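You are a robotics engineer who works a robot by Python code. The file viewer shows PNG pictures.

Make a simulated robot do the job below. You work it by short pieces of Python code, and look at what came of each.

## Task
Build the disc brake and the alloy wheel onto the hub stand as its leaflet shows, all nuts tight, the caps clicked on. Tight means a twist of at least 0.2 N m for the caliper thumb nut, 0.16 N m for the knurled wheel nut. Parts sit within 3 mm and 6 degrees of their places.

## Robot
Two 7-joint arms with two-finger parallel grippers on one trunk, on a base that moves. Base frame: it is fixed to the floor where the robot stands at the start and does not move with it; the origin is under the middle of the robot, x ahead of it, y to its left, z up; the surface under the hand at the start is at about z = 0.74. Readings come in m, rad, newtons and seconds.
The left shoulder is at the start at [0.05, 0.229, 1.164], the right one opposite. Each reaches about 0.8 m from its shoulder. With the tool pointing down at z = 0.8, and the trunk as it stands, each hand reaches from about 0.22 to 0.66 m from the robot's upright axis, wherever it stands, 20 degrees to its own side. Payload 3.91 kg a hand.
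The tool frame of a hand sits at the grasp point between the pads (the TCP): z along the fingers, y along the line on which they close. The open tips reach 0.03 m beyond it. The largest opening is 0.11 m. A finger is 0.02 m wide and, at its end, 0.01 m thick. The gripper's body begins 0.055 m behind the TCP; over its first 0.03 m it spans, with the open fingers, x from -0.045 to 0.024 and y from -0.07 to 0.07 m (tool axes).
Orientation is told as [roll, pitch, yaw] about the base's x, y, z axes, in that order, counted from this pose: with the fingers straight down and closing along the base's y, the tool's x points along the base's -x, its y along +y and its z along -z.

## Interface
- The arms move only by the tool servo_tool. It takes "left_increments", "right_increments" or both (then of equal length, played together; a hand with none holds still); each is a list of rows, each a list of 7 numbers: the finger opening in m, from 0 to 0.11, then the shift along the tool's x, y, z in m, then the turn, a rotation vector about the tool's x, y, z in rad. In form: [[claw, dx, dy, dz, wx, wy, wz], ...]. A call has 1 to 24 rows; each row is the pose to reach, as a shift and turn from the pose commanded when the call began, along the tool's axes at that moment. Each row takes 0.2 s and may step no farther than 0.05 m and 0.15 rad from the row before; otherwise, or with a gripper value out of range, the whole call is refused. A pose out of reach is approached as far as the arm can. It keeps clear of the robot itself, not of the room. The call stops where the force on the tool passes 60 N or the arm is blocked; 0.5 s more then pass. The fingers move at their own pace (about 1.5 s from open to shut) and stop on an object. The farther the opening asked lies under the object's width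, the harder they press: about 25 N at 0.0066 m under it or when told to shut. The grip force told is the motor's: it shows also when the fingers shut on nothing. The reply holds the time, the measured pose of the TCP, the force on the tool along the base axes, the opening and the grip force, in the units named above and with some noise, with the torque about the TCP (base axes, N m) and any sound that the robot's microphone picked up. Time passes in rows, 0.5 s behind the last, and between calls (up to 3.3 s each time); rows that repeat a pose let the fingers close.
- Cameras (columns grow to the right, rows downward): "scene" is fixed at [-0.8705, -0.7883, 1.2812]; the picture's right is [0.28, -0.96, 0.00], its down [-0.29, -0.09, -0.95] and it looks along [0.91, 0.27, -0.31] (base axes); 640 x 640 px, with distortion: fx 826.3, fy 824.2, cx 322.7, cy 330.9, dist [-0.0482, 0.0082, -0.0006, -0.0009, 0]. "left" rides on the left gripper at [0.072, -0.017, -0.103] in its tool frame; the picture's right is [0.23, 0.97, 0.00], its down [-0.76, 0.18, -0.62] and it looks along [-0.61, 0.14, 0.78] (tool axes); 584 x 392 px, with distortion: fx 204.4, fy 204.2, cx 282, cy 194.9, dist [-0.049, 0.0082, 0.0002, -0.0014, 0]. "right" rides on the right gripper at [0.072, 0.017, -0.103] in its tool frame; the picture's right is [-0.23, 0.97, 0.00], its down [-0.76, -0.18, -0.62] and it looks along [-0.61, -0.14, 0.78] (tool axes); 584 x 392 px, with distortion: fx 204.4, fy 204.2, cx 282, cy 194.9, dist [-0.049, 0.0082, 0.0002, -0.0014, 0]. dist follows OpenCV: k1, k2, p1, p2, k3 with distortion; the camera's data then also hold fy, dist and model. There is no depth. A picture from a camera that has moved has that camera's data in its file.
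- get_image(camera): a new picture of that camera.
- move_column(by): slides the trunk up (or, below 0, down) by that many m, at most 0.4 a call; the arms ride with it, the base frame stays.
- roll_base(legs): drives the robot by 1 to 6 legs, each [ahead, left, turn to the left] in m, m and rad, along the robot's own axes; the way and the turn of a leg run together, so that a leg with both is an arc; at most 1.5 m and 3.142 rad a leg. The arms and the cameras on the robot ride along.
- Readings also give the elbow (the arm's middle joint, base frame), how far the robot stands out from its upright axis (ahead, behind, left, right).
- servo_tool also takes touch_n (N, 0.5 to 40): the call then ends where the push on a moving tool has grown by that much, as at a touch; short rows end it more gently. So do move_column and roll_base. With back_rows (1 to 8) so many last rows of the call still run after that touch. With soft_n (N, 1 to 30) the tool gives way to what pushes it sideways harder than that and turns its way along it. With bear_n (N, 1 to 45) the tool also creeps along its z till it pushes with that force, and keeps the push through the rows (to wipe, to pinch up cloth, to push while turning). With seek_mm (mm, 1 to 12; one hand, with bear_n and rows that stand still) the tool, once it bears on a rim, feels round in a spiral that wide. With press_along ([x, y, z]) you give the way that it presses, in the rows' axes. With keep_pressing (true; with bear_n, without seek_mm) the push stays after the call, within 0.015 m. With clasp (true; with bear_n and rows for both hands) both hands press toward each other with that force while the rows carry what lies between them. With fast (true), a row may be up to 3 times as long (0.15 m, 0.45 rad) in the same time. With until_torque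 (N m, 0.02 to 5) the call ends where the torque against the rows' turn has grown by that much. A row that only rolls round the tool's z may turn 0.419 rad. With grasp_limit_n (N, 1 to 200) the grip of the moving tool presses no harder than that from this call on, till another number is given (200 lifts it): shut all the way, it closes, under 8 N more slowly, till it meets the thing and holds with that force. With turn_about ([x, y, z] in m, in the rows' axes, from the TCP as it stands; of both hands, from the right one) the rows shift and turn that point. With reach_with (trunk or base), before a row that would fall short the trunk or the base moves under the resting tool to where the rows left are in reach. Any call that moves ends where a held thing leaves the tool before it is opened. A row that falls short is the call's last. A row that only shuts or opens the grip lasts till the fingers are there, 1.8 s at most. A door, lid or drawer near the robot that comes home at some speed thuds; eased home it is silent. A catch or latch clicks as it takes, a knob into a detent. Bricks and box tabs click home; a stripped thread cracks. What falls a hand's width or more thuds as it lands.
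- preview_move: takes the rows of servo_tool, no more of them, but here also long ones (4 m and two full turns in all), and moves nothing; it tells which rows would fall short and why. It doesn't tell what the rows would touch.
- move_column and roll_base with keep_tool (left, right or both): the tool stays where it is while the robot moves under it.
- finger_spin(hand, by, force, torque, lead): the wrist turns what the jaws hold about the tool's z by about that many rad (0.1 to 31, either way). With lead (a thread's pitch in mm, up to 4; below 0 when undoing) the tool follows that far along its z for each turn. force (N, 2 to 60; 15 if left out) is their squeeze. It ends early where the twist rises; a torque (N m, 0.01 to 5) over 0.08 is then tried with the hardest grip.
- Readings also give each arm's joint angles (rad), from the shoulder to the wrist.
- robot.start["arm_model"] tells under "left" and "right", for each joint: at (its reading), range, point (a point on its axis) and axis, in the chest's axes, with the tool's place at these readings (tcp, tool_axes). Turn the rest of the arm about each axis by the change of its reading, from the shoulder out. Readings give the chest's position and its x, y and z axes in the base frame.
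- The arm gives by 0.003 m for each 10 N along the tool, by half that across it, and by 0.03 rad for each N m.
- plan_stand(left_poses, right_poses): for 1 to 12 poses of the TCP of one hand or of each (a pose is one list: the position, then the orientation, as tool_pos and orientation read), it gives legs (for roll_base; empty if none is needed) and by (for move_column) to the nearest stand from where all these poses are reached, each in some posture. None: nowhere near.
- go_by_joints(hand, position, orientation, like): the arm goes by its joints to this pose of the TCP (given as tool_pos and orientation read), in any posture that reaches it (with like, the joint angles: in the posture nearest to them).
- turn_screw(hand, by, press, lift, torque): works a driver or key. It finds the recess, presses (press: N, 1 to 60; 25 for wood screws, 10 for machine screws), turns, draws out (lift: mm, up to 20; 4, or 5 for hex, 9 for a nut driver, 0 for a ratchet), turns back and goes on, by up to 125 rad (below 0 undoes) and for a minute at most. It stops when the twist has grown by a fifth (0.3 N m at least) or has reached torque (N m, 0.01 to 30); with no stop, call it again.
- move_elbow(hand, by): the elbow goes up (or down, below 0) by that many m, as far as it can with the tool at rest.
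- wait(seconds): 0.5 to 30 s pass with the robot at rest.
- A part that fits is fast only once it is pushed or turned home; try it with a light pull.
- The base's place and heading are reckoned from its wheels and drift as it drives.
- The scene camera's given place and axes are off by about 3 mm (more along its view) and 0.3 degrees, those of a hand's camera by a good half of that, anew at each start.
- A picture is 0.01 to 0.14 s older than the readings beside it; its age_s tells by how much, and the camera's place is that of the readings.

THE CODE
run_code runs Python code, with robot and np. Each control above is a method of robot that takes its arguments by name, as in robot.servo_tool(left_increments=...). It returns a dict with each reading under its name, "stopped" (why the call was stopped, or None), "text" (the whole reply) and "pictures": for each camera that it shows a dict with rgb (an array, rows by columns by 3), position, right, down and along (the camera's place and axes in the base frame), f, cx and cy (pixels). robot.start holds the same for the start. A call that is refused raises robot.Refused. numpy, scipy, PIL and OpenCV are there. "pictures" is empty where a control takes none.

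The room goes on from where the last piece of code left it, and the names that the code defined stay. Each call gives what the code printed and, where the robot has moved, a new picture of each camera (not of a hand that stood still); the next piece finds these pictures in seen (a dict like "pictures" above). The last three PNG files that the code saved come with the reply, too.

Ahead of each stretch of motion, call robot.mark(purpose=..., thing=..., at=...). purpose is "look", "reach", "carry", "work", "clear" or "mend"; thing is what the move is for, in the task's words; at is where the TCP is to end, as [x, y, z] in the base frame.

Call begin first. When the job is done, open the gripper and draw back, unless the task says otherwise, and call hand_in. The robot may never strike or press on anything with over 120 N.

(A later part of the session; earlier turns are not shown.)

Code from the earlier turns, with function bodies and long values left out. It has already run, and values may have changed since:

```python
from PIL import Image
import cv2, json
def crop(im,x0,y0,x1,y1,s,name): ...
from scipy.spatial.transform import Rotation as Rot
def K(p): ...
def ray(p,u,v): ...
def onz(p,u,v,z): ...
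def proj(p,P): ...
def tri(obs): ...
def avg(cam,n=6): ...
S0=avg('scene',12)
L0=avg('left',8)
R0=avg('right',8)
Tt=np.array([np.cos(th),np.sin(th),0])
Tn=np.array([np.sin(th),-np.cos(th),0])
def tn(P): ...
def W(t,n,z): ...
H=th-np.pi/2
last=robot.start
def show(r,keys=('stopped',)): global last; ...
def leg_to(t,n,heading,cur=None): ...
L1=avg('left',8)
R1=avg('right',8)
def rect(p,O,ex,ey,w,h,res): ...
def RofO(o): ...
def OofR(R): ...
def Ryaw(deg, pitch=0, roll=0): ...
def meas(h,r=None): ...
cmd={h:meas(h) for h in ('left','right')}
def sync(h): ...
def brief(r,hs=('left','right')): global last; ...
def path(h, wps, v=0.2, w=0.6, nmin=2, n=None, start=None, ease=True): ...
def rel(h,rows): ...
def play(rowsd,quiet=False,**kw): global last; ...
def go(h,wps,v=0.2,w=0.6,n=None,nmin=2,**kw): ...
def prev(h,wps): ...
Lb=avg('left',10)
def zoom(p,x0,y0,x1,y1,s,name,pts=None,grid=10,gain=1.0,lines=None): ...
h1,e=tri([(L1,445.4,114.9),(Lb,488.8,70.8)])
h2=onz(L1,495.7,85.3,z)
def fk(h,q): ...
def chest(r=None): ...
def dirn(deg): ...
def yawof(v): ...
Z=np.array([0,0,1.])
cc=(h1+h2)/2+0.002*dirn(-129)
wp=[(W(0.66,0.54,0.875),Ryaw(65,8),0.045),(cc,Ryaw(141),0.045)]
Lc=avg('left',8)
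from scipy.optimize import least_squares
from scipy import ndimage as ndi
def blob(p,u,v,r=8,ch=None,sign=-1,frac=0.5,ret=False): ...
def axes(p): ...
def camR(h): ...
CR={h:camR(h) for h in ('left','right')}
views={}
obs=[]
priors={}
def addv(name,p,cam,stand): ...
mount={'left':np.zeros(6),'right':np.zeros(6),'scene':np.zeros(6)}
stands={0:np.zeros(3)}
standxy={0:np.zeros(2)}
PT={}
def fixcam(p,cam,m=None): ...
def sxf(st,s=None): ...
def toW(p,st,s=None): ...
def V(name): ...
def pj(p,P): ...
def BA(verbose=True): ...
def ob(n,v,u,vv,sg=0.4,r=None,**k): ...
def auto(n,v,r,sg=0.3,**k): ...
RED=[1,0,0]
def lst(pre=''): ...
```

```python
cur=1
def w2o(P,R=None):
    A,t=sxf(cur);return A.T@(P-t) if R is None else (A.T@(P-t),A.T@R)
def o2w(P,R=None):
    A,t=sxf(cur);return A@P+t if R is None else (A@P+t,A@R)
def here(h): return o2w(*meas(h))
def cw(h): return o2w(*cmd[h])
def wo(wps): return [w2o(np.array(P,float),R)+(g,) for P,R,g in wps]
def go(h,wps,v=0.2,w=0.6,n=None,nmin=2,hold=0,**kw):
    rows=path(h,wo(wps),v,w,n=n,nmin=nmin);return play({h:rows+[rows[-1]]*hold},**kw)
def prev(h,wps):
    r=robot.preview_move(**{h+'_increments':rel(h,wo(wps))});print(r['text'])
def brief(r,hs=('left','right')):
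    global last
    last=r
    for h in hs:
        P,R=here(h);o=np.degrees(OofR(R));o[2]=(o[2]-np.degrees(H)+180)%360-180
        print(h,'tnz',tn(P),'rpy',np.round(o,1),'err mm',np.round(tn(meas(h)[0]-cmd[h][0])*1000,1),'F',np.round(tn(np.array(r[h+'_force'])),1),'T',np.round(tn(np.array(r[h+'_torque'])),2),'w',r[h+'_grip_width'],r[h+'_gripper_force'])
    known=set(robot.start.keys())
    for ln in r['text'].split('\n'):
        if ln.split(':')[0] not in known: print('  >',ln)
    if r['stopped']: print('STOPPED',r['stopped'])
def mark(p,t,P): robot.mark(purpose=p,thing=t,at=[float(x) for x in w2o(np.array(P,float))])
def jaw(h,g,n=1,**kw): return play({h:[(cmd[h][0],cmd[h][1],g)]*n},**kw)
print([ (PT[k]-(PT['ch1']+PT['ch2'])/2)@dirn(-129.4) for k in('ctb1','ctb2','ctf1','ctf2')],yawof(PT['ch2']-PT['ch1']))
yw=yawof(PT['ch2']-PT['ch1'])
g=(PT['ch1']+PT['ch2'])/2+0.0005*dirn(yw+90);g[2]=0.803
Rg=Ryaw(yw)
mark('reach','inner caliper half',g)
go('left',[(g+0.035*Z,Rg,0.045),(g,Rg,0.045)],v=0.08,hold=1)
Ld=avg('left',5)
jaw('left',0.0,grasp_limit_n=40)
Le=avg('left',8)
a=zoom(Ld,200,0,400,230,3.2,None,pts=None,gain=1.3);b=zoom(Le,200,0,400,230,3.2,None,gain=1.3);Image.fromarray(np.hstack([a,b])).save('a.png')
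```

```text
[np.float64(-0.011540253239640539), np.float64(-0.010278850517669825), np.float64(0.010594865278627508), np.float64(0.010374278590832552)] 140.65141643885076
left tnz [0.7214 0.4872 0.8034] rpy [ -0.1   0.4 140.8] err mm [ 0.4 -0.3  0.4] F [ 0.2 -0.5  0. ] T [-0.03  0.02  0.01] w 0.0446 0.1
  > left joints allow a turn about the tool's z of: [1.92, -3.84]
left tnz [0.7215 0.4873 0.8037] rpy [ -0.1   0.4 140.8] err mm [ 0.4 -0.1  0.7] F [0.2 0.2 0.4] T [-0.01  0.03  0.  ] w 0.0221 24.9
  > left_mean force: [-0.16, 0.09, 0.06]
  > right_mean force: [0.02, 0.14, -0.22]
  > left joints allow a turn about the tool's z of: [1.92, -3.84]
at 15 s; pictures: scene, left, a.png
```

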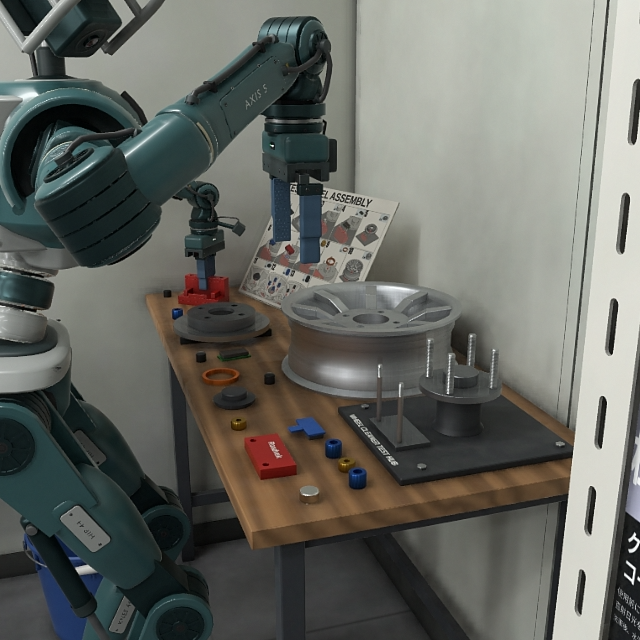

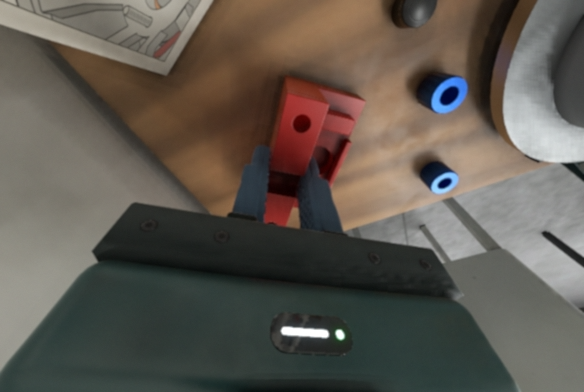

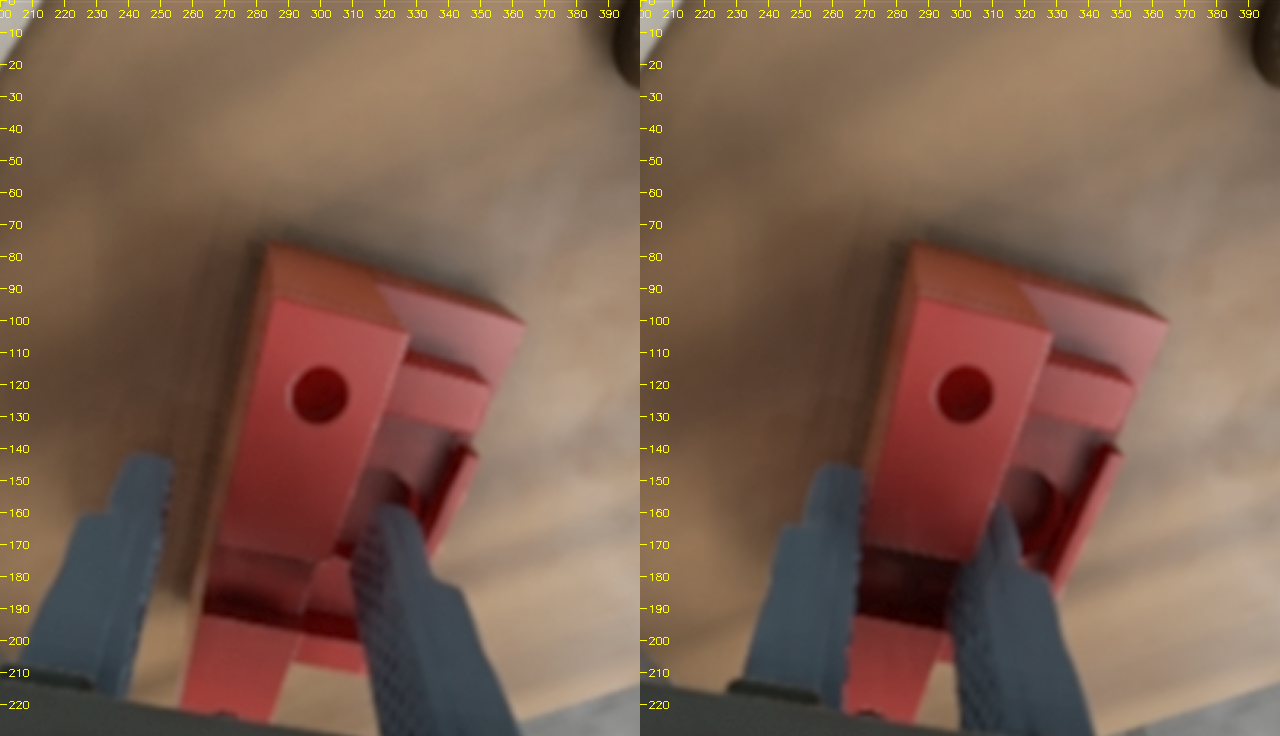

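```python
addv('Ld',Ld,'left',1)
auto('ch1','Ld',14,ch=RED);auto('bA','Ld',13,ch=[0,0,1]);auto('bB','Ld',9,ch=[0,0,1]);ob('ctb1','Ld',285,93,.7);ob('ctf1','Ld',327.5,104,.6)
ob('d2','Lc',546,79,.4,14)
for n in ['w1','w2','w4']:auto(n,'L1',7)
BA()
def camw(p,cam): q=fixcam(p,cam);return q if cam=='scene' else toW(q,cur)
def toolof(p,cam):  # tool pose (world) at a picture
    A=axes(p);U,_,Vt=np.linalg.svd(A);R=U@Vt@CR[cam][0].T;return o2w(p['position']-R@CR[cam][1],R)
Pw,Rw=here('left')
uv,r_=blob(Le,302,123,14,ch=RED,ret=True);hh=onz(camw(Le,'left'),*uv,PT['ch1'][2]);print('hole in tool',Rw.T@(hh-Pw),r_, 'before',Rw.T@(PT['ch1']-Pw),Rw.T@(PT['ch2']-Pw))
x,y,_=last['robot x, y, heading'];b=o2w(np.array([x,y,0]));print(tn(b))
ln=[[b+W(a,c,z) for a,c in [(-.27,0),(-.27,.1),(-.27,.2),(-.27,.29),(-.15,.29),(0,.29),(.27,.29)]] for z in(0.0,0.2)]
zoom(V('R1'),230,0,450,80,5.5,'a.png',lines=ln,gain=1.6)
zoom(V('S0') | {'rgb':avg('scene',3)['rgb']},0,330,340,640,3.3,'b.png',grid=20,gain=1.5,lines=[[W(t,0.352,z) for t in(-.3,.1,.8)] for z in(0.74,)]+[[b+W(0,c,z) for z in(0.2,0.9)] for c in(0,.1,.2,.3)])
zoom(V('R0'),280,0,480,140,5,'c.png',gain=1.6)
```

```text
ch1 Ld [296.8 121.4] [299.8 124. ]
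bA Ld [446.   93.3] [449.3  95.6]
bB Ld [443.1 181.3] [444.5 183.4]
w1 L1 [116.  133.3] [115.6 134.3]
w2 L1 [159.  139.9] [158.4 140.9]
w4 L1 [127.1 168.5] [126.9 169.5]
cost 28.8 {'left': [0.0, -0.9, -0.9, -2.5, 0.1, -0.0], 'right': [0.5, 1.3, -1.0, 0.5, 0.7, 1.5], 'scene': [-1.0, 1.5, -2.9, -3.0, 1.1, 0.3]} {0: [0.0, 0.0, 0.0], 1: [0.4, -0.8, -12.8]}
{'L1': [('lBL', [-0.5, -1.3])], 'Lb': [('lBL', [0.8, 0.7])], 'Lc': [('d2', [-0.0, 0.7])]}
hole in tool [0.0404 0.0027 0.0024] 8.97149033755008 before [0.0406 0.0011 0.0024] [-0.038   0.0007  0.001 ]
[0.0977 0.1432 0.    ]
at 15 s; pictures: a.png, b.png, c.png
```

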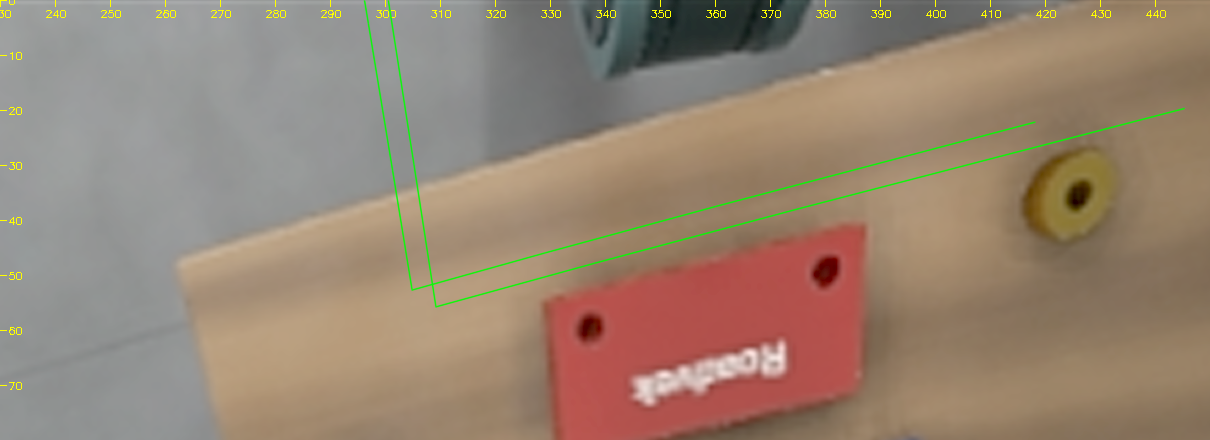

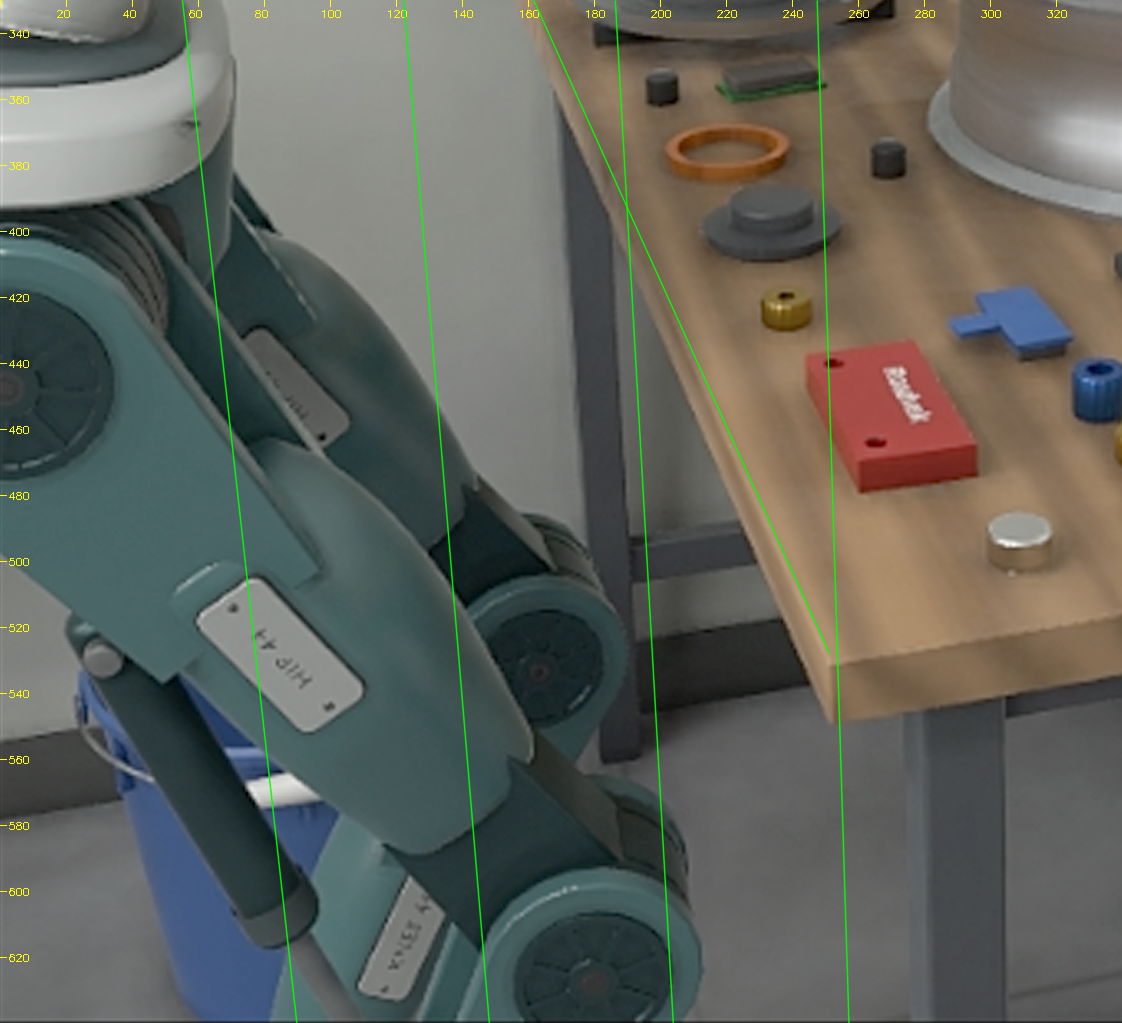

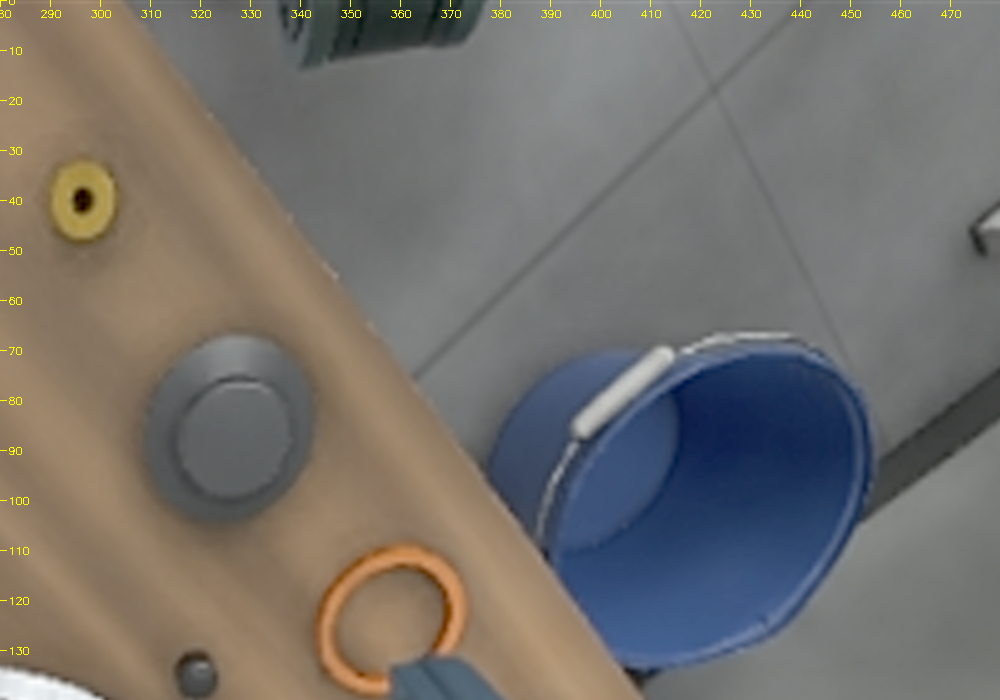

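```python
for u,v,z in [(183,88,0),(186,92,0)]:print('shelf foot',tn(onz(V('R1'),u,v,z)))
print(tri([(V('S0'),600,330),(V('R1'),0,190)]))
holeT=np.array([0.0404,0.0027,0.0024])
Pw,Rw=cw('left')
mark('carry','inner caliper half',W(-0.133,0.6015,0.82))
go('left',[(Pw+0.05*Z,Rw,0.0),(W(0.64,0.47,0.93),Ryaw(175),0.0)],v=0.2,w=0.6)
Lf=avg('left',4)
print(blob(Lf,302,123,14,ch=RED,ret=True),blob(Le,302,123,14,ch=RED,ret=True))
```

```text
shelf foot [-0.8424  0.427   0.    ]
shelf foot [-0.8368  0.4496  0.    ]
(array([-0.3246, -0.768 ,  1.0552]), [array([-87.5,  71. ]), array([-11.7,  56.8])])
left tnz [0.6401 0.4683 0.9311] rpy [  0.1   0.3 174.8] err mm [ 0.1 -1.7  1.1] F [ 0.1  0.1 -3.8] T [-0.03  0.03 -0.01] w 0.0221 24.8
  > left joints allow a turn about the tool's z of: [2.967, -2.967]
((np.float64(301.20876428525827), np.float64(123.31734820915534)), np.float64(8.826175335416306)) ((np.float64(301.3243527158129), np.float64(123.69201476858431)), np.float64(8.97149033755008))
at 17 s; pictures: scene, left
```

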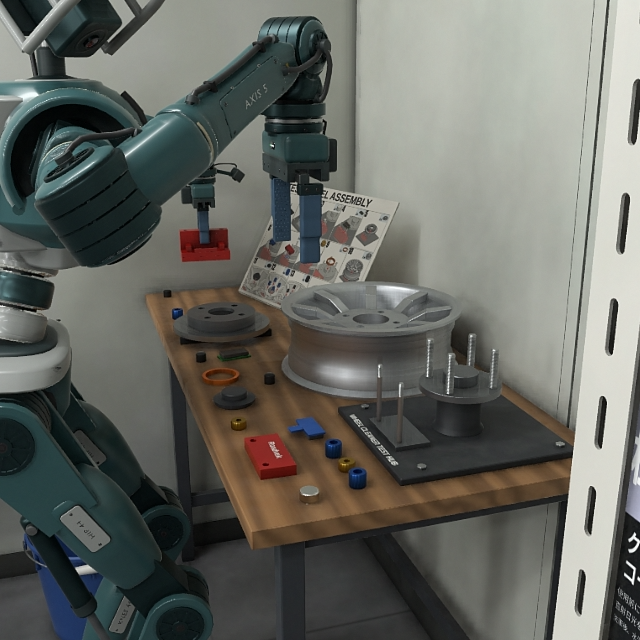

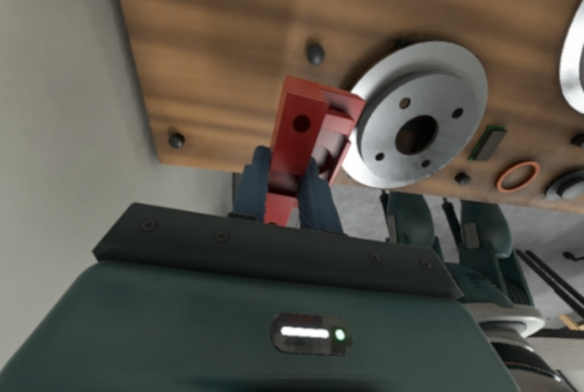

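```python
def basew():
    x,y,h=last['robot x, y, heading'];return o2w(np.array([x,y,0])),h+stands[cur][2]
def roll_to(t,n,hd,**kw):
    global cur,last
    b,h=basew();leg=leg_to(t,n,H+np.radians(hd),cur=(b[0],b[1],h))
    old=last['robot x, y, heading'];co={k:cmd[k] for k in cmd}
    r=robot.roll_base(legs=[leg],**kw);last=r
    new=cur+1;xy=np.array(r['robot x, y, heading'][:2]);w=o2w(np.append(xy,0))
    stands[new]=np.array([w[0]-xy[0],w[1]-xy[1],stands[cur][2]]);standxy[new]=xy;cur=new
    for k in cmd: sync(k)
    brief(r);print('base',tn(basew()[0]),np.degrees(basew()[1]-H),'stand',cur)
roll_to(-0.01,0.18,-8)
Pq=W(-0.115,0.545,0.935)
wp=[(W(0.25,0.48,0.95),Ryaw(215),0.0),(Pq,Ryaw(270),0.0)]
prev('left',wp+[(W(-0.133,0.6015,0.93),Ryaw(270),0.0),(W(-0.133,0.6015,0.82),Ryaw(270),0.0)])
```

```text
left tnz [0.5428 0.5367 0.9297] rpy [ -0.1   0.2 170.7] err mm [0. 0. 0.] F [-0.7 -0.1 -3.7] T [-0.02  0.02 -0.06] w 0.0221 25.0
right tnz [-0.3757  0.4066  1.1084] rpy [-0.   0.1 -5.7] err mm [0. 0. 0.] F [ 0.5 -0.2 -0.8] T [-0.01  0.   -0.02] w 0.11 0.0
  > stops so far: 1
  > stopped in leg 1: the robot was blocked (the scanner: something stands in the base's way); the commanded pose is now the measured one
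STOPPED stopped in leg 1: the robot was blocked (the scanner: something stands in the base's way); the commanded pose is now the measured one
base [0.0279 0.1667 0.    ] -5.739603852309555 stand 2
every row is in reach
at 21 s; pictures: scene, right, left
```

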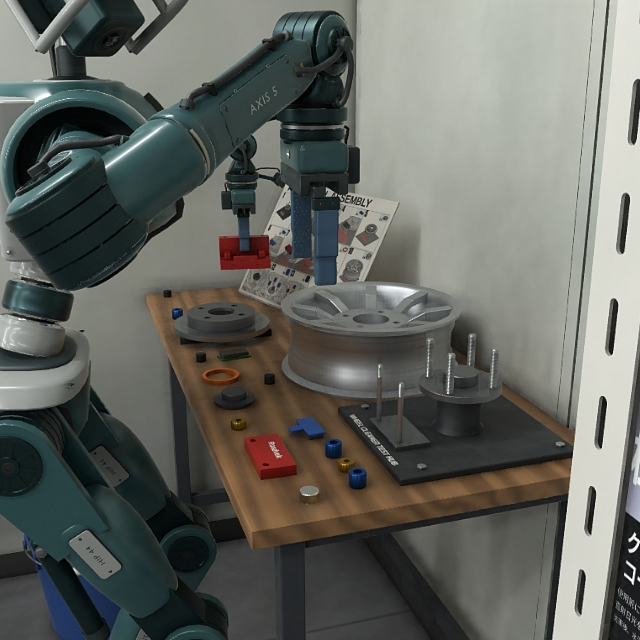

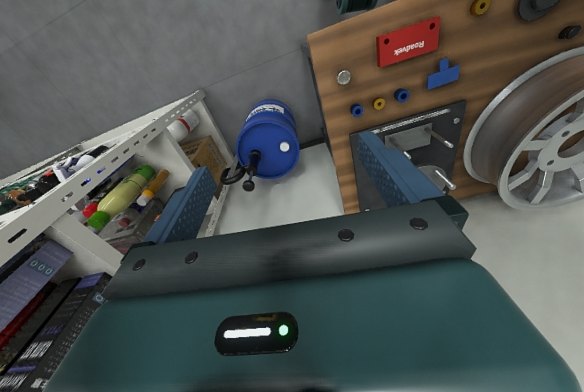

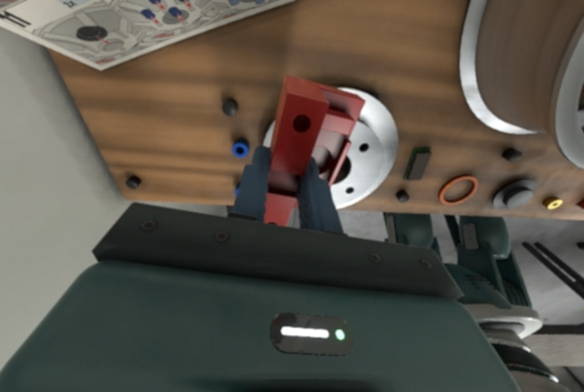

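```python
R2=avg('right',8);L2=avg('left',6);addv('R2',R2,'right',2);addv('L2',L2,'left',2)
auto('g1','R2',5,ch=RED);auto('g2','R2',4,ch=RED);auto('bC','R2',5,ch=[0,0,1]);auto('bolt1','R2',5,sign=1,sg=.5)
auto('bA','L2',6,ch=[0,0,1]);auto('d1','L2',7);auto('d4','L2',7);auto('w1','R2',6)
BA()
mark('carry','inner caliper half',W(-0.133,0.6015,0.82))
go('left',[(W(0.25,0.48,0.95),Ryaw(215),0.0),(Pq,Ryaw(270),0.0)],v=0.25,w=0.6)
L3=avg('left',8);R3=avg('right',8);S3=avg('scene',6);addv('L3',L3,'left',2)
zoom(V('L3'),230,0,520,230,4.4,'a.png',pts=[PT[k] for k in('p1','p2','s1','s2','s3','s4','hub','bolt1','bolt2','bolt3','bC','g2')],gain=1.3)
```

```text
g1 R2 [481.5   5.4] [482.1   5.4]
g2 R2 [378.8 103.7] [379.  103.5]
bC R2 [402.9  96. ] [403.2  95.7]
bolt1 R2 [455.9 120.6] [456.  120.2]
bA L2 [240.4 148.6] [239.4 150.1]
d1 L2 [350.3 188.8] [349.4 190. ]
d4 L2 [364.9 145.7] [363.6 147.1]
w1 R2 [564.7 133.4] [565.1 133.4]
cost 31.0 {'left': [0.3, -0.8, -0.8, -2.1, -0.2, 0.1], 'right': [0.6, 1.1, -1.2, 0.6, 1.0, 1.1], 'scene': [-0.8, 1.7, -3.0, -2.8, 0.6, 0.6]} {0: [0.0, 0.0, 0.0], 1: [-0.2, -0.9, -12.1], 2: [-0.7, -1.2, -13.8]}
{'L1': [('lBL', [-0.5, -1.3])], 'Lb': [('lBL', [0.8, 0.7])], 'Lc': [('d2', [0.0, 0.7])]}
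left tnz [-0.1176  0.5438  0.9389] rpy [ -0.2   0.  -90.4] err mm [-2.6 -1.2  3.9] F [ 0.7  0.6 -2.5] T [ 0.03  0.01 -0.03] w 0.0221 24.8
  > left joints allow a turn about the tool's z of: [6.109, 0.0]
  > stops so far: 1
at 25 s; pictures: scene, left, a.png
```

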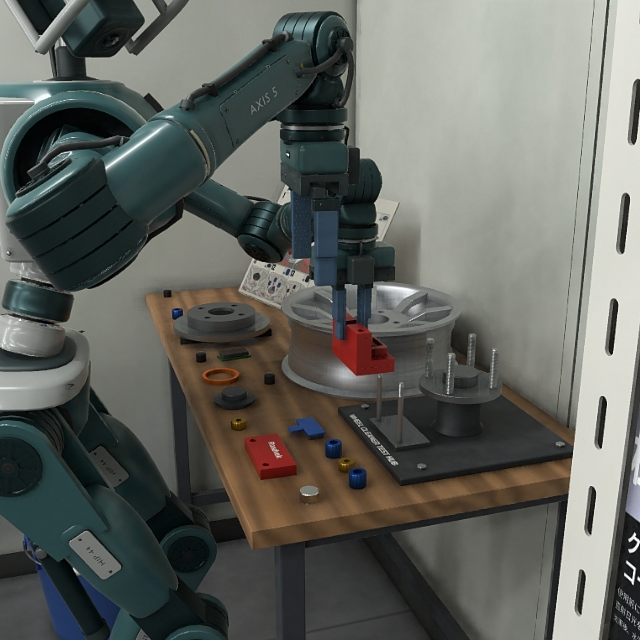

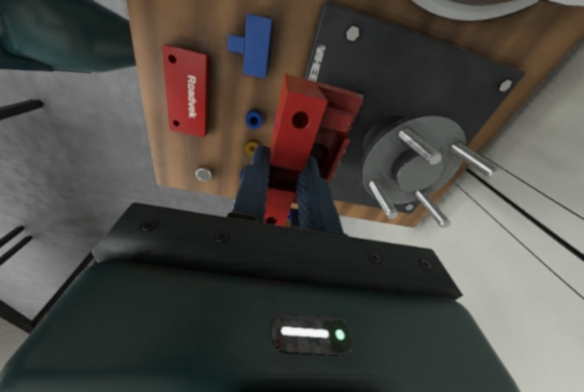

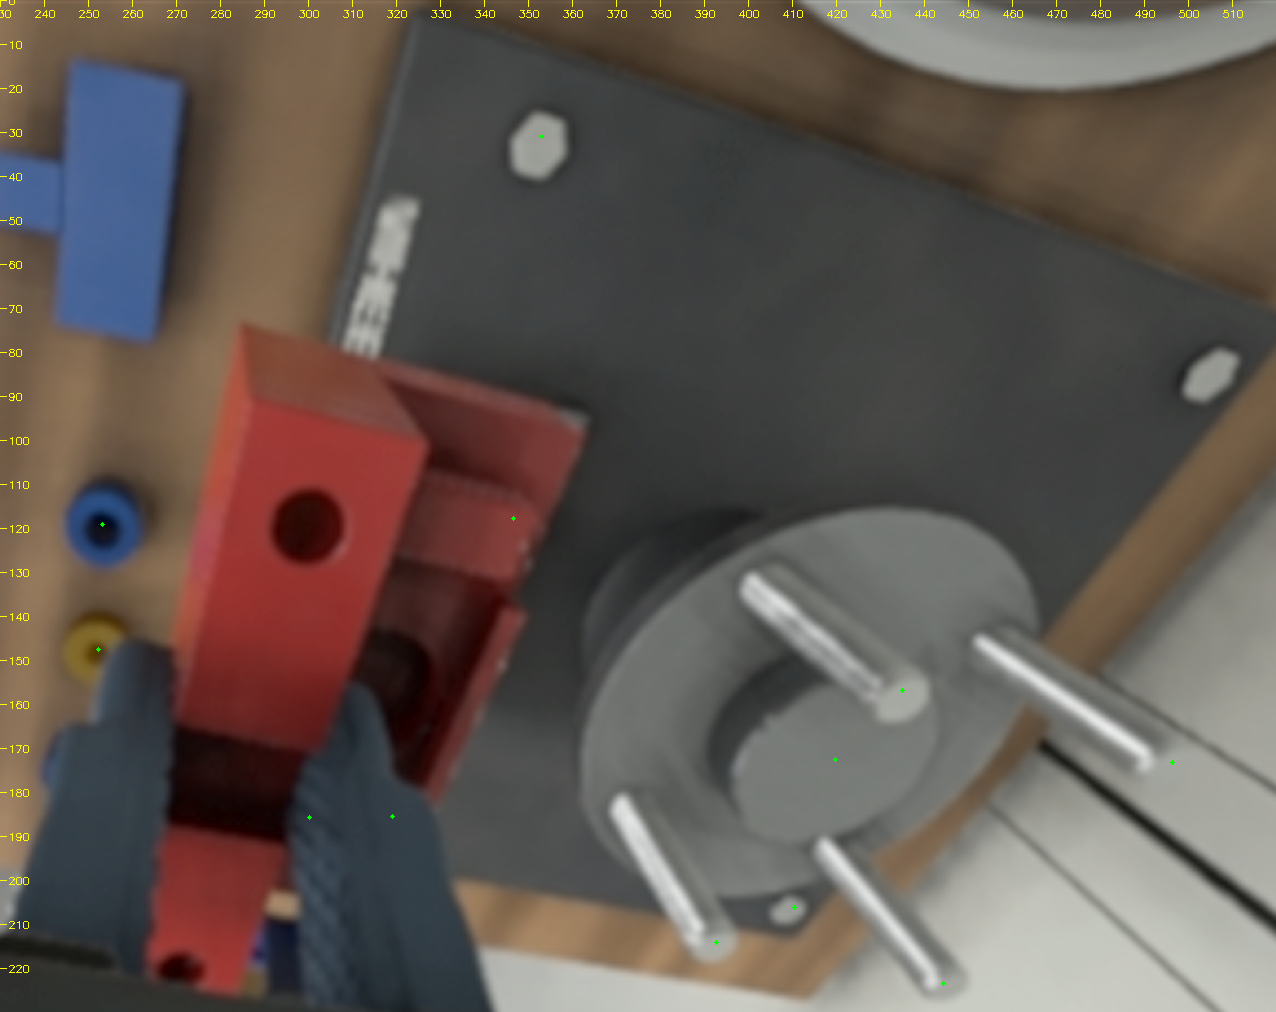

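```python
print(last['left_joint angles'],tn(o2w(np.array(last['left_elbow']))),last['chest position'])
a=zoom(Lf,255,65,375,230,5.5,None,gain=1.4);b=zoom(L3,255,65,375,230,5.5,None,gain=1.4);Image.fromarray(np.hstack([a,b])).save('a.png')
for p in(Le,Lf,L2,L3):print(blob(p,301,121,14,ch=RED,ret=True))
zoom(S3,320,300,420,400,9,'b.png',gain=1.3)
zoom(R3,360,60,500,200,7,'c.png',gain=1.3)
```

```text
[1.014, -0.168, -1.077, 1.473, -2.243, 2.012, 3.007] [0.1565 0.4943 1.0127] [0.1168, -0.1206, 1.1641]
((np.float64(301.3150851397862), np.float64(123.6935345087857)), np.float64(9.075662876177555))
((np.float64(301.22108232476046), np.float64(123.31600636661624)), np.float64(8.882627034712598))
((np.float64(301.25060640878337), np.float64(123.28205189582536)), np.float64(8.82702055211304))
((np.float64(299.709351571511), np.float64(119.61830485870819)), np.float64(8.306242702349639))
at 25 s; pictures: a.png, b.png, c.png
```

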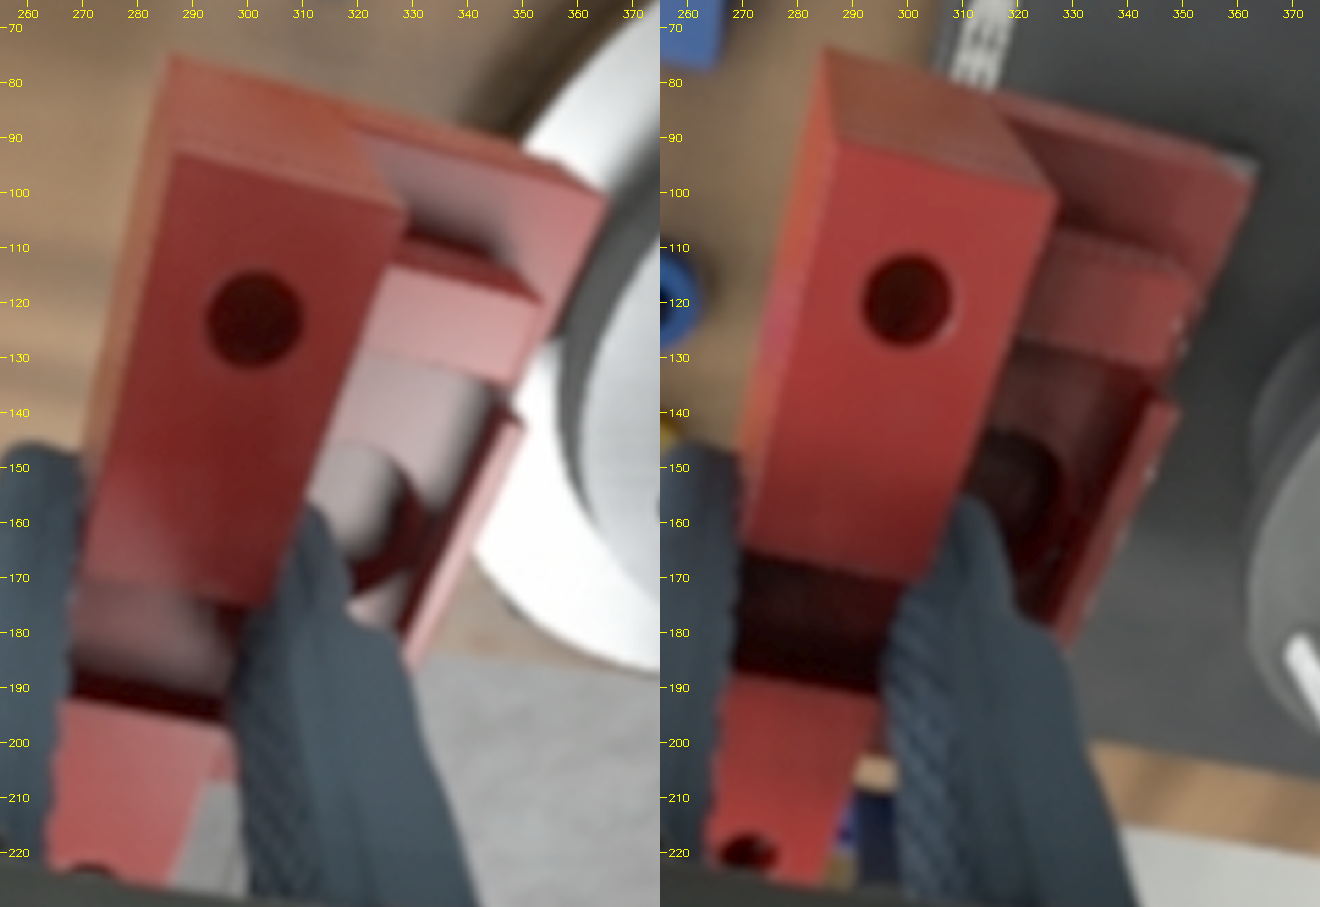

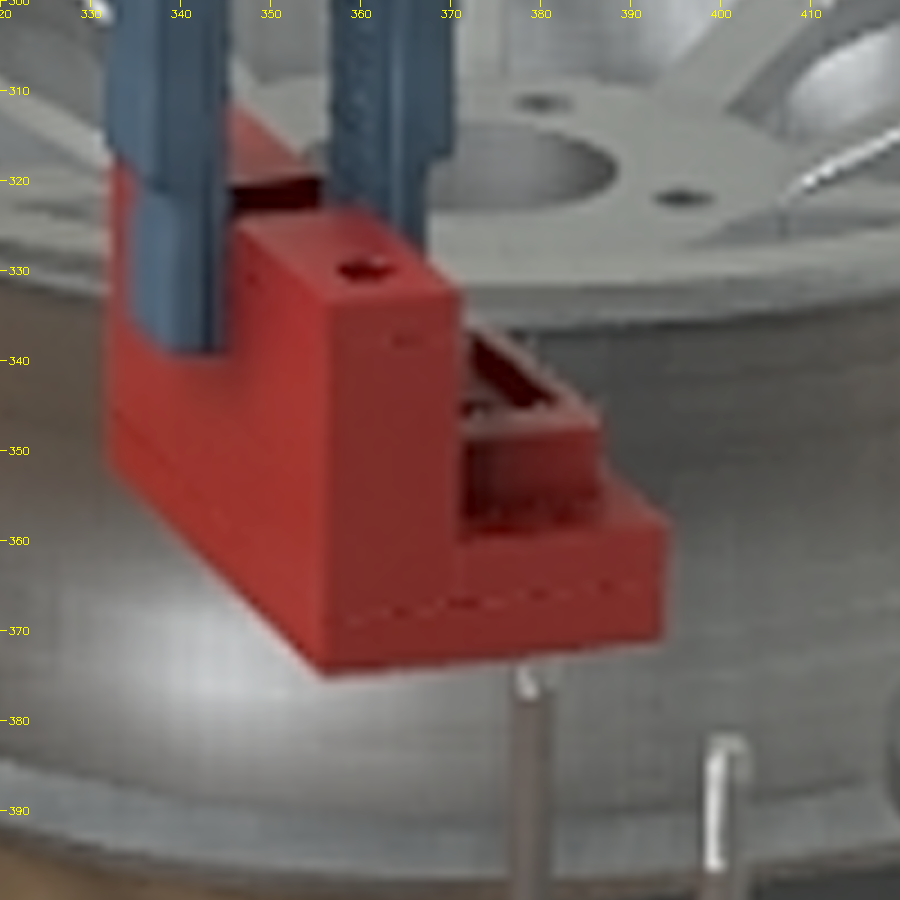

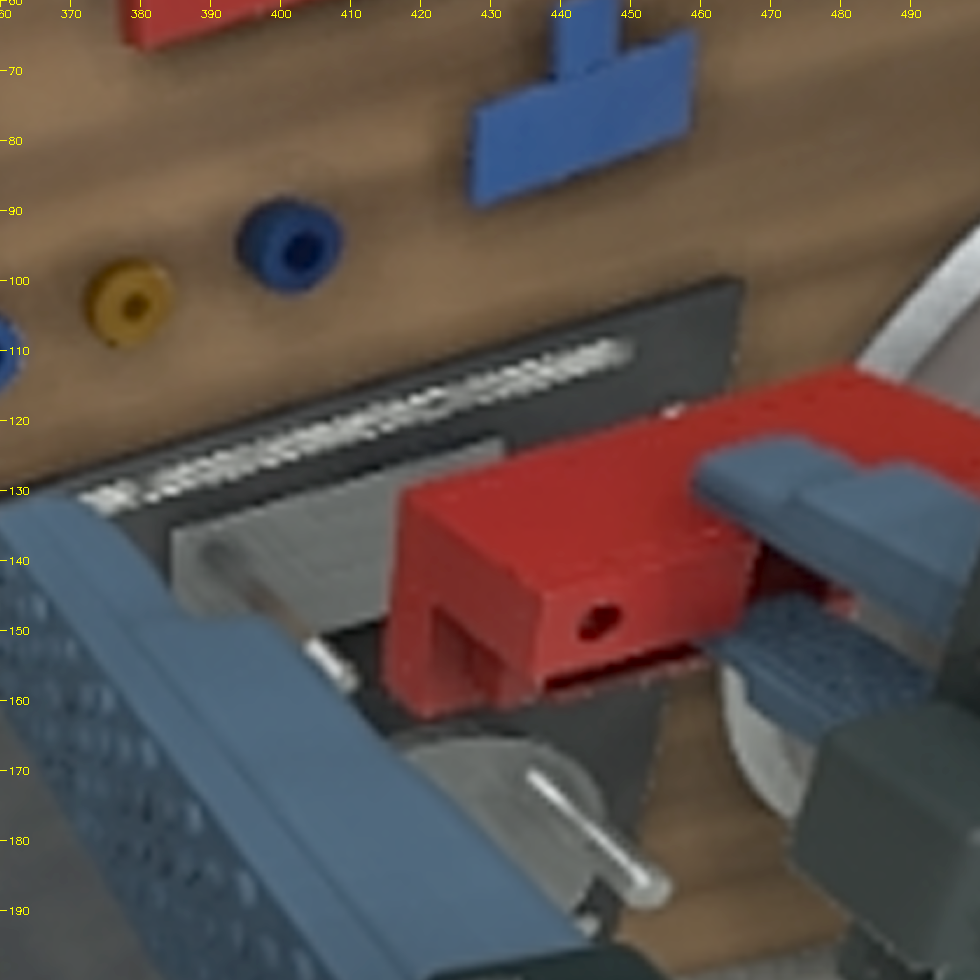

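```python
addv('R3',R3,'right',2)
ob('p2','R3',409.3,157.2,.5);ob('s1','R3',453.2,186.8,.5)
auto('bolt1','L3',10,sign=1,sg=.5);auto('bC','L3',7,ch=[0,0,1]);ob('s1','L3',435.3,158.3,.6);ob('s2','L3',392.7,214.2,.7);ob('hub','L3',420,173,.7);ob('bolt3','L3',409,206.7,.5);ob('bolt4','L3',505,85,.5);ob('bolt4','R0',181.6,178.5,.5)
ob('pb2','R3',390.3,138.8,.7);ob('pb2','R0',162,64.3,.8);ob('pb1','S0',378.3,420.6,.6);ob('pb1','R0',198.7,94,.9)
BA();lst('p');lst('s');lst('bo');lst('hub')
def fitpose(model,oo,P0,R0_,dims0=(),dsig=(),rsig=0.1):
    def f(x):
        M=model(np.array(dims0)+x[6:]);R=R0_@Rot.from_rotvec(x[3:6]).as_matrix();P=P0+x[:3]
        return np.concatenate([pj(p,P+R@np.array(M[n],float))-[u,v] for n,p,u,v in oo]+[x[6:]/np.array(dsig)*0.5,x[3:6]/rsig*0.5])
    s=least_squares(f,np.zeros(6+len(dims0)),x_scale=0.001,loss='soft_l1');x=s.x
    print('res',np.round(s.fun[:2*len(oo)],1),'dims',np.array(dims0)+x[6:])
    return P0+x[:3],R0_@Rot.from_rotvec(x[3:6]).as_matrix()
def calM(d):
    a,b,c,Hh,D=d
    return dict(h1=(.04,0,0),h2=(-.04,0,0),tb1=(a,-b,0),tf1=(a,c,0),tb2=(-a,-b,0),tf2=(-a,c,0),bb1=(a,-b,Hh),bb2=(-a,-b,Hh),sb2=(-a,D,Hh),sb1=(a,D,Hh))
Sx=fixcam(S3,'scene');Lx=V('L3');Rx=V('R3')
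oo=[('h1',Lx,299.7,119.6),('h2',Lx,271,220),('tb1',Lx,287,90),('tf1',Lx,327.3,100.5),('bb1',Lx,284.5,73.3),
('h2',Sx,360.6,329.8),('tb2',Sx,356.3,333.3),('tf2',Sx,371.2,332.2),('bb2',Sx,355.7,375.3),('sb2',Sx,393.8,371),('bb1',Sx,331.8,352),
('h2',Rx,445.5,148.7),('tb2',Rx,437.7,144.3),('tf2',Rx,436,158),('bb2',Rx,417.2,130),('bb1',Rx,480.5,112),('sb2',Rx,414.8,157.5)]
Pt,Rt=toolof(L3,'left');print(tn(Pt),tn(here('left')[0]))
Pc,Rc=fitpose(calM,oo,Pt+0.007*Rt[:,2],Rt,(.052,.011,.011,.06,.044),(.002,.001,.001,.002,.003))
print(Rt.T@(Pc-Pt),np.degrees(Rot.from_matrix(Rt.T@Rc).as_rotvec()),tn(Pc),np.degrees(OofR(Rc)-[0,0,H]))
Pc2,Rc2=fitpose(calM,oo[:5],Pt+0.007*Rt[:,2],Rt,(.052,.011,.011,.06,.044),(.0005,.0005,.0005,.001,.003))
print(Rt.T@(Pc2-Pt),np.degrees(Rot.from_matrix(Rt.T@Rc2).as_rotvec()))
```

```text
bolt1 L3 [352.9  31. ] [352.3  33.1]
bC L3 [253.3 119.1] [253.2 120.5]
cost 35.6 {'left': [0.2, -1.0, -0.8, -2.2, 0.1, -0.0], 'right': [0.0, 1.2, -1.1, 0.7, 0.3, 1.2], 'scene': [0.1, 1.4, -4.3, -3.3, 0.7, 2.0]} {0: [0.0, 0.0, 0.0], 1: [0.6, -1.1, -12.6], 2: [0.2, -1.3, -14.3]}
{'L1': [('ctf1', [0.4, 0.7]), ('lBL', [-0.5, -1.3])], 'Lb': [('lBL', [0.8, 0.7])], 'Lc': [('d2', [-0.0, 0.8])]}
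p1 [-0.0928  0.6011  0.8505]
p2 [-0.1726  0.6012  0.851 ]
pb1 [-0.0932  0.6007  0.7594]
pb2 [-0.1732  0.6009  0.7599]
s1 [-0.0975  0.6798  0.8841]
s2 [-0.1683  0.6798  0.8842]
s3 [-0.1696  0.7487  0.8838]
s4 [-0.0982  0.7495  0.8846]
bolt1 [-0.0239  0.6047  0.7562]
bolt2 [-0.2435  0.6052  0.7551]
bolt3 [-0.2437  0.8247  0.7547]
bolt4 [-0.0231  0.8386  0.7408]
hub [-0.1335  0.7156  0.8414]
[-0.1202  0.5468  0.9395] [-0.1171  0.5443  0.9389]
res [ 0.3 -0.3 -0.5  0.5 -0.4 -0.2 -0.   0.2 -0.1  0.2  0.3  0.5  0.3  0.3  0.5  0.   0.2 -0.1  0.2  0.2  0.8 -0.3  0.2  0.1  0.4  0.5  0.2 -0.9 -0.2 -0.2  0.4
 -0.1 -0.2 -0.3] dims [0.0527 0.0108 0.0111 0.0602 0.0455]
[ 0.0014 -0.0007  0.0093] [ 0.3484 -0.7546  0.4134] [-0.1188  0.5461  0.9303] [ -0.5215  -0.7012 -91.0057]
res [ 0.3 -0.3 -0.   0.1 -0.2  0.1 -0.1  0.2  0.  -0. ] dims [0.0527 0.0107 0.0111 0.06   0.044 ]
[ 0.0012 -0.0005  0.0097] [ 0.4586 -0.476   0.1888]
at 25 s; pictures: none, as the robot has not moved
```

```python
ps=[robot.get_image(camera='left')['pictures']['left'] for i in range(12)]
print(np.std([p['position'] for p in ps],0),np.std([p['along'] for p in ps],0),np.std([p['right'] for p in ps],0))
for h in('left','right'):
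    p=avg(h,10);P,R=meas(h);print(h,R.T@(p['position']-P),(R.T@axes(p)).T)
for h,p in(('left',L0),('right',R0)):
    P,R=meas(h,robot.start);print(h,R.T@(p['position']-P),(R.T@axes(p)).T)
for h in('left','right'):
    c,A=chest();P,R,_,_=fk(h,last[h+'_joint angles']);print(c+A@P,last[h+'_tool_pos'])
```

```text
[0. 0. 0.] [0. 0. 0.] [0. 0. 0.]
left [ 0.0709 -0.0155 -0.1034] [[ 0.2245  0.9745  0.0006]
 [-0.7618  0.176  -0.6235]
 [-0.6077  0.1395  0.7818]]
right [ 0.0713  0.016  -0.101 ] [[-0.2283  0.9736 -0.0012]
 [-0.7613 -0.1792 -0.6233]
 [-0.6071 -0.1412  0.782 ]]
left [ 0.074  -0.0183 -0.1026] [[ 0.2281  0.9737  0.0008]
 [-0.7605  0.1786 -0.6243]
 [-0.6079  0.1417  0.7812]]
right [ 0.0732  0.0165 -0.1034] [[-0.2298  0.9732 -0.0002]
 [-0.761  -0.1799 -0.6234]
 [-0.6068 -0.1432  0.7819]]
[ 0.2136 -0.5127  0.9389] [0.2136, -0.5137, 0.9389]
[-0.0778 -0.5479  1.1082] [-0.0776, -0.5497, 1.1082]
at 25 s; pictures: none, as the robot has not moved
```

```python
print(R2['position'],R3['position'],R2['along'],R3['along'],R2['right'],R3['right'])
print(Ld['position'],Le['position'],Ld['along'],Le['along'],Ld['right'],Le['right'])
print(seen['left']['position'] if 'left' in seen else None,L3['position'])
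print(last['pictures'].keys())
for k,v in last['pictures'].items():print(k,v['position'])
```

```text
[-0.0981 -0.4795  1.2094] [-0.0983 -0.4797  1.2093] [ 0.1719 -0.5988 -0.7822] [ 0.172  -0.5983 -0.7826] [0.9615 0.2747 0.0009] [0.9615 0.2749 0.001 ]
[ 0.8771 -0.0608  0.9079] [ 0.8772 -0.0609  0.9083] [-0.0928  0.6101 -0.7869] [-0.0925  0.61   -0.7869] [-0.9884 -0.1516 -0.0009] [-0.9885 -0.1512 -0.001 ]
[ 0.2634 -0.461   1.0423] [ 0.2634 -0.461   1.0423]
dict_keys([])
at 25 s; pictures: none, as the robot has not moved
```

```python
def mkCR(sg):
    az=np.radians(13.25);cz=0.7818;sz=np.sqrt(1-cz*cz)
    al=np.array([-sz*np.cos(az),sg*sz*np.sin(az),cz]);ri=np.array([sg*np.sin(az),np.cos(az),0]);dn=np.cross(al,ri)
    return np.array([ri,dn,al]).T,np.array([0.0722,-sg*0.017,-0.103])
CR={'left':mkCR(1),'right':mkCR(-1)};print(CR['left'][0].T)
def meas(h,r=None):
    p=robot.get_image(camera=h)['pictures'][h]
    A=axes(p);U,_,Vt=np.linalg.svd(A);R=U@Vt@CR[h][0].T;return p['position']-R@CR[h][1],R
def go(h,wps,v=0.2,w=0.6,n=None,nmin=2,hold=0,resync=True,**kw):
    if resync: sync(h)
    rows=path(h,wo(wps),v,w,n=n,nmin=nmin);return play({h:rows+[rows[-1]]*hold},**kw)
def jaw(h,g,n=1,**kw): return play({h:[(cmd[h][0],cmd[h][1],g)]*n},**kw)
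sync('left');sync('right')
Pt,Rt=here('left')
inP,inR=Rt.T@(Pc-Pt),Rt.T@Rc;print(tn(Pt),inP,np.degrees(Rot.from_matrix(inR).as_rotvec()))
inR=Rot.from_rotvec(Rot.from_matrix(inR).as_rotvec()*0.7).as_matrix()
pins=(PT['p1']+PT['p2']+PT['pb1']+PT['pb2'])/4;pins[2]=0;print(tn(pins))
def toolfor(P,R,inP,inR): Rt=R@inR.T;return P-Rt@inP,Rt
P1,R1_=toolfor(pins+Z*(0.851+0.06+0.008),Ryaw(270),inP,inR)
prev('left',[(P1,R1_,0),(P1-0.1*Z,R1_,0)])
mark('carry','inner caliper half',P1-0.1*Z)
go('left',[(P1+0.008*Z-0.015*Tn,R1_,0),(P1,R1_,0)],v=0.06,hold=1)
print(last['left_joint angles'],tn(o2w(np.array(last['left_elbow']))))
L4=avg('left',6);R4=avg('right',8);S4=avg('scene',8)
zoom(S4,355,320,445,410,10,'a.png',gain=1.3);zoom(R4,380,110,480,200,10,'b.png',gain=1.3);zoom(L4,255,65,375,230,5.5,'c.png',gain=1.4)
```

```text
[[ 0.2292  0.9734  0.    ]
 [-0.761   0.1792 -0.6235]
 [-0.6069  0.1429  0.7818]]
[-0.1185  0.5454  0.9392] [-0.0003  0.0007  0.009 ] [ 0.3162 -0.6919  0.3446]
[-0.1329  0.601   0.    ]
every row is in reach
left tnz [-0.1304  0.5993  0.926 ] rpy [  0.5   0.4 -89.6] err mm [ 2.3 -1.  -2. ] F [-0.3 -0.2 -4. ] T [0.02 0.01 0.01] w 0.0221 25.2
  > left joints allow a turn about the tool's z of: [5.934, -0.175]
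  > stops so far: 1
[1.124, -0.192, -1.124, 1.213, -2.204, 1.864, 2.889] [0.1473 0.5069 1.0398]
at 27 s; pictures: scene, left, a.png, b.png, c.png
```

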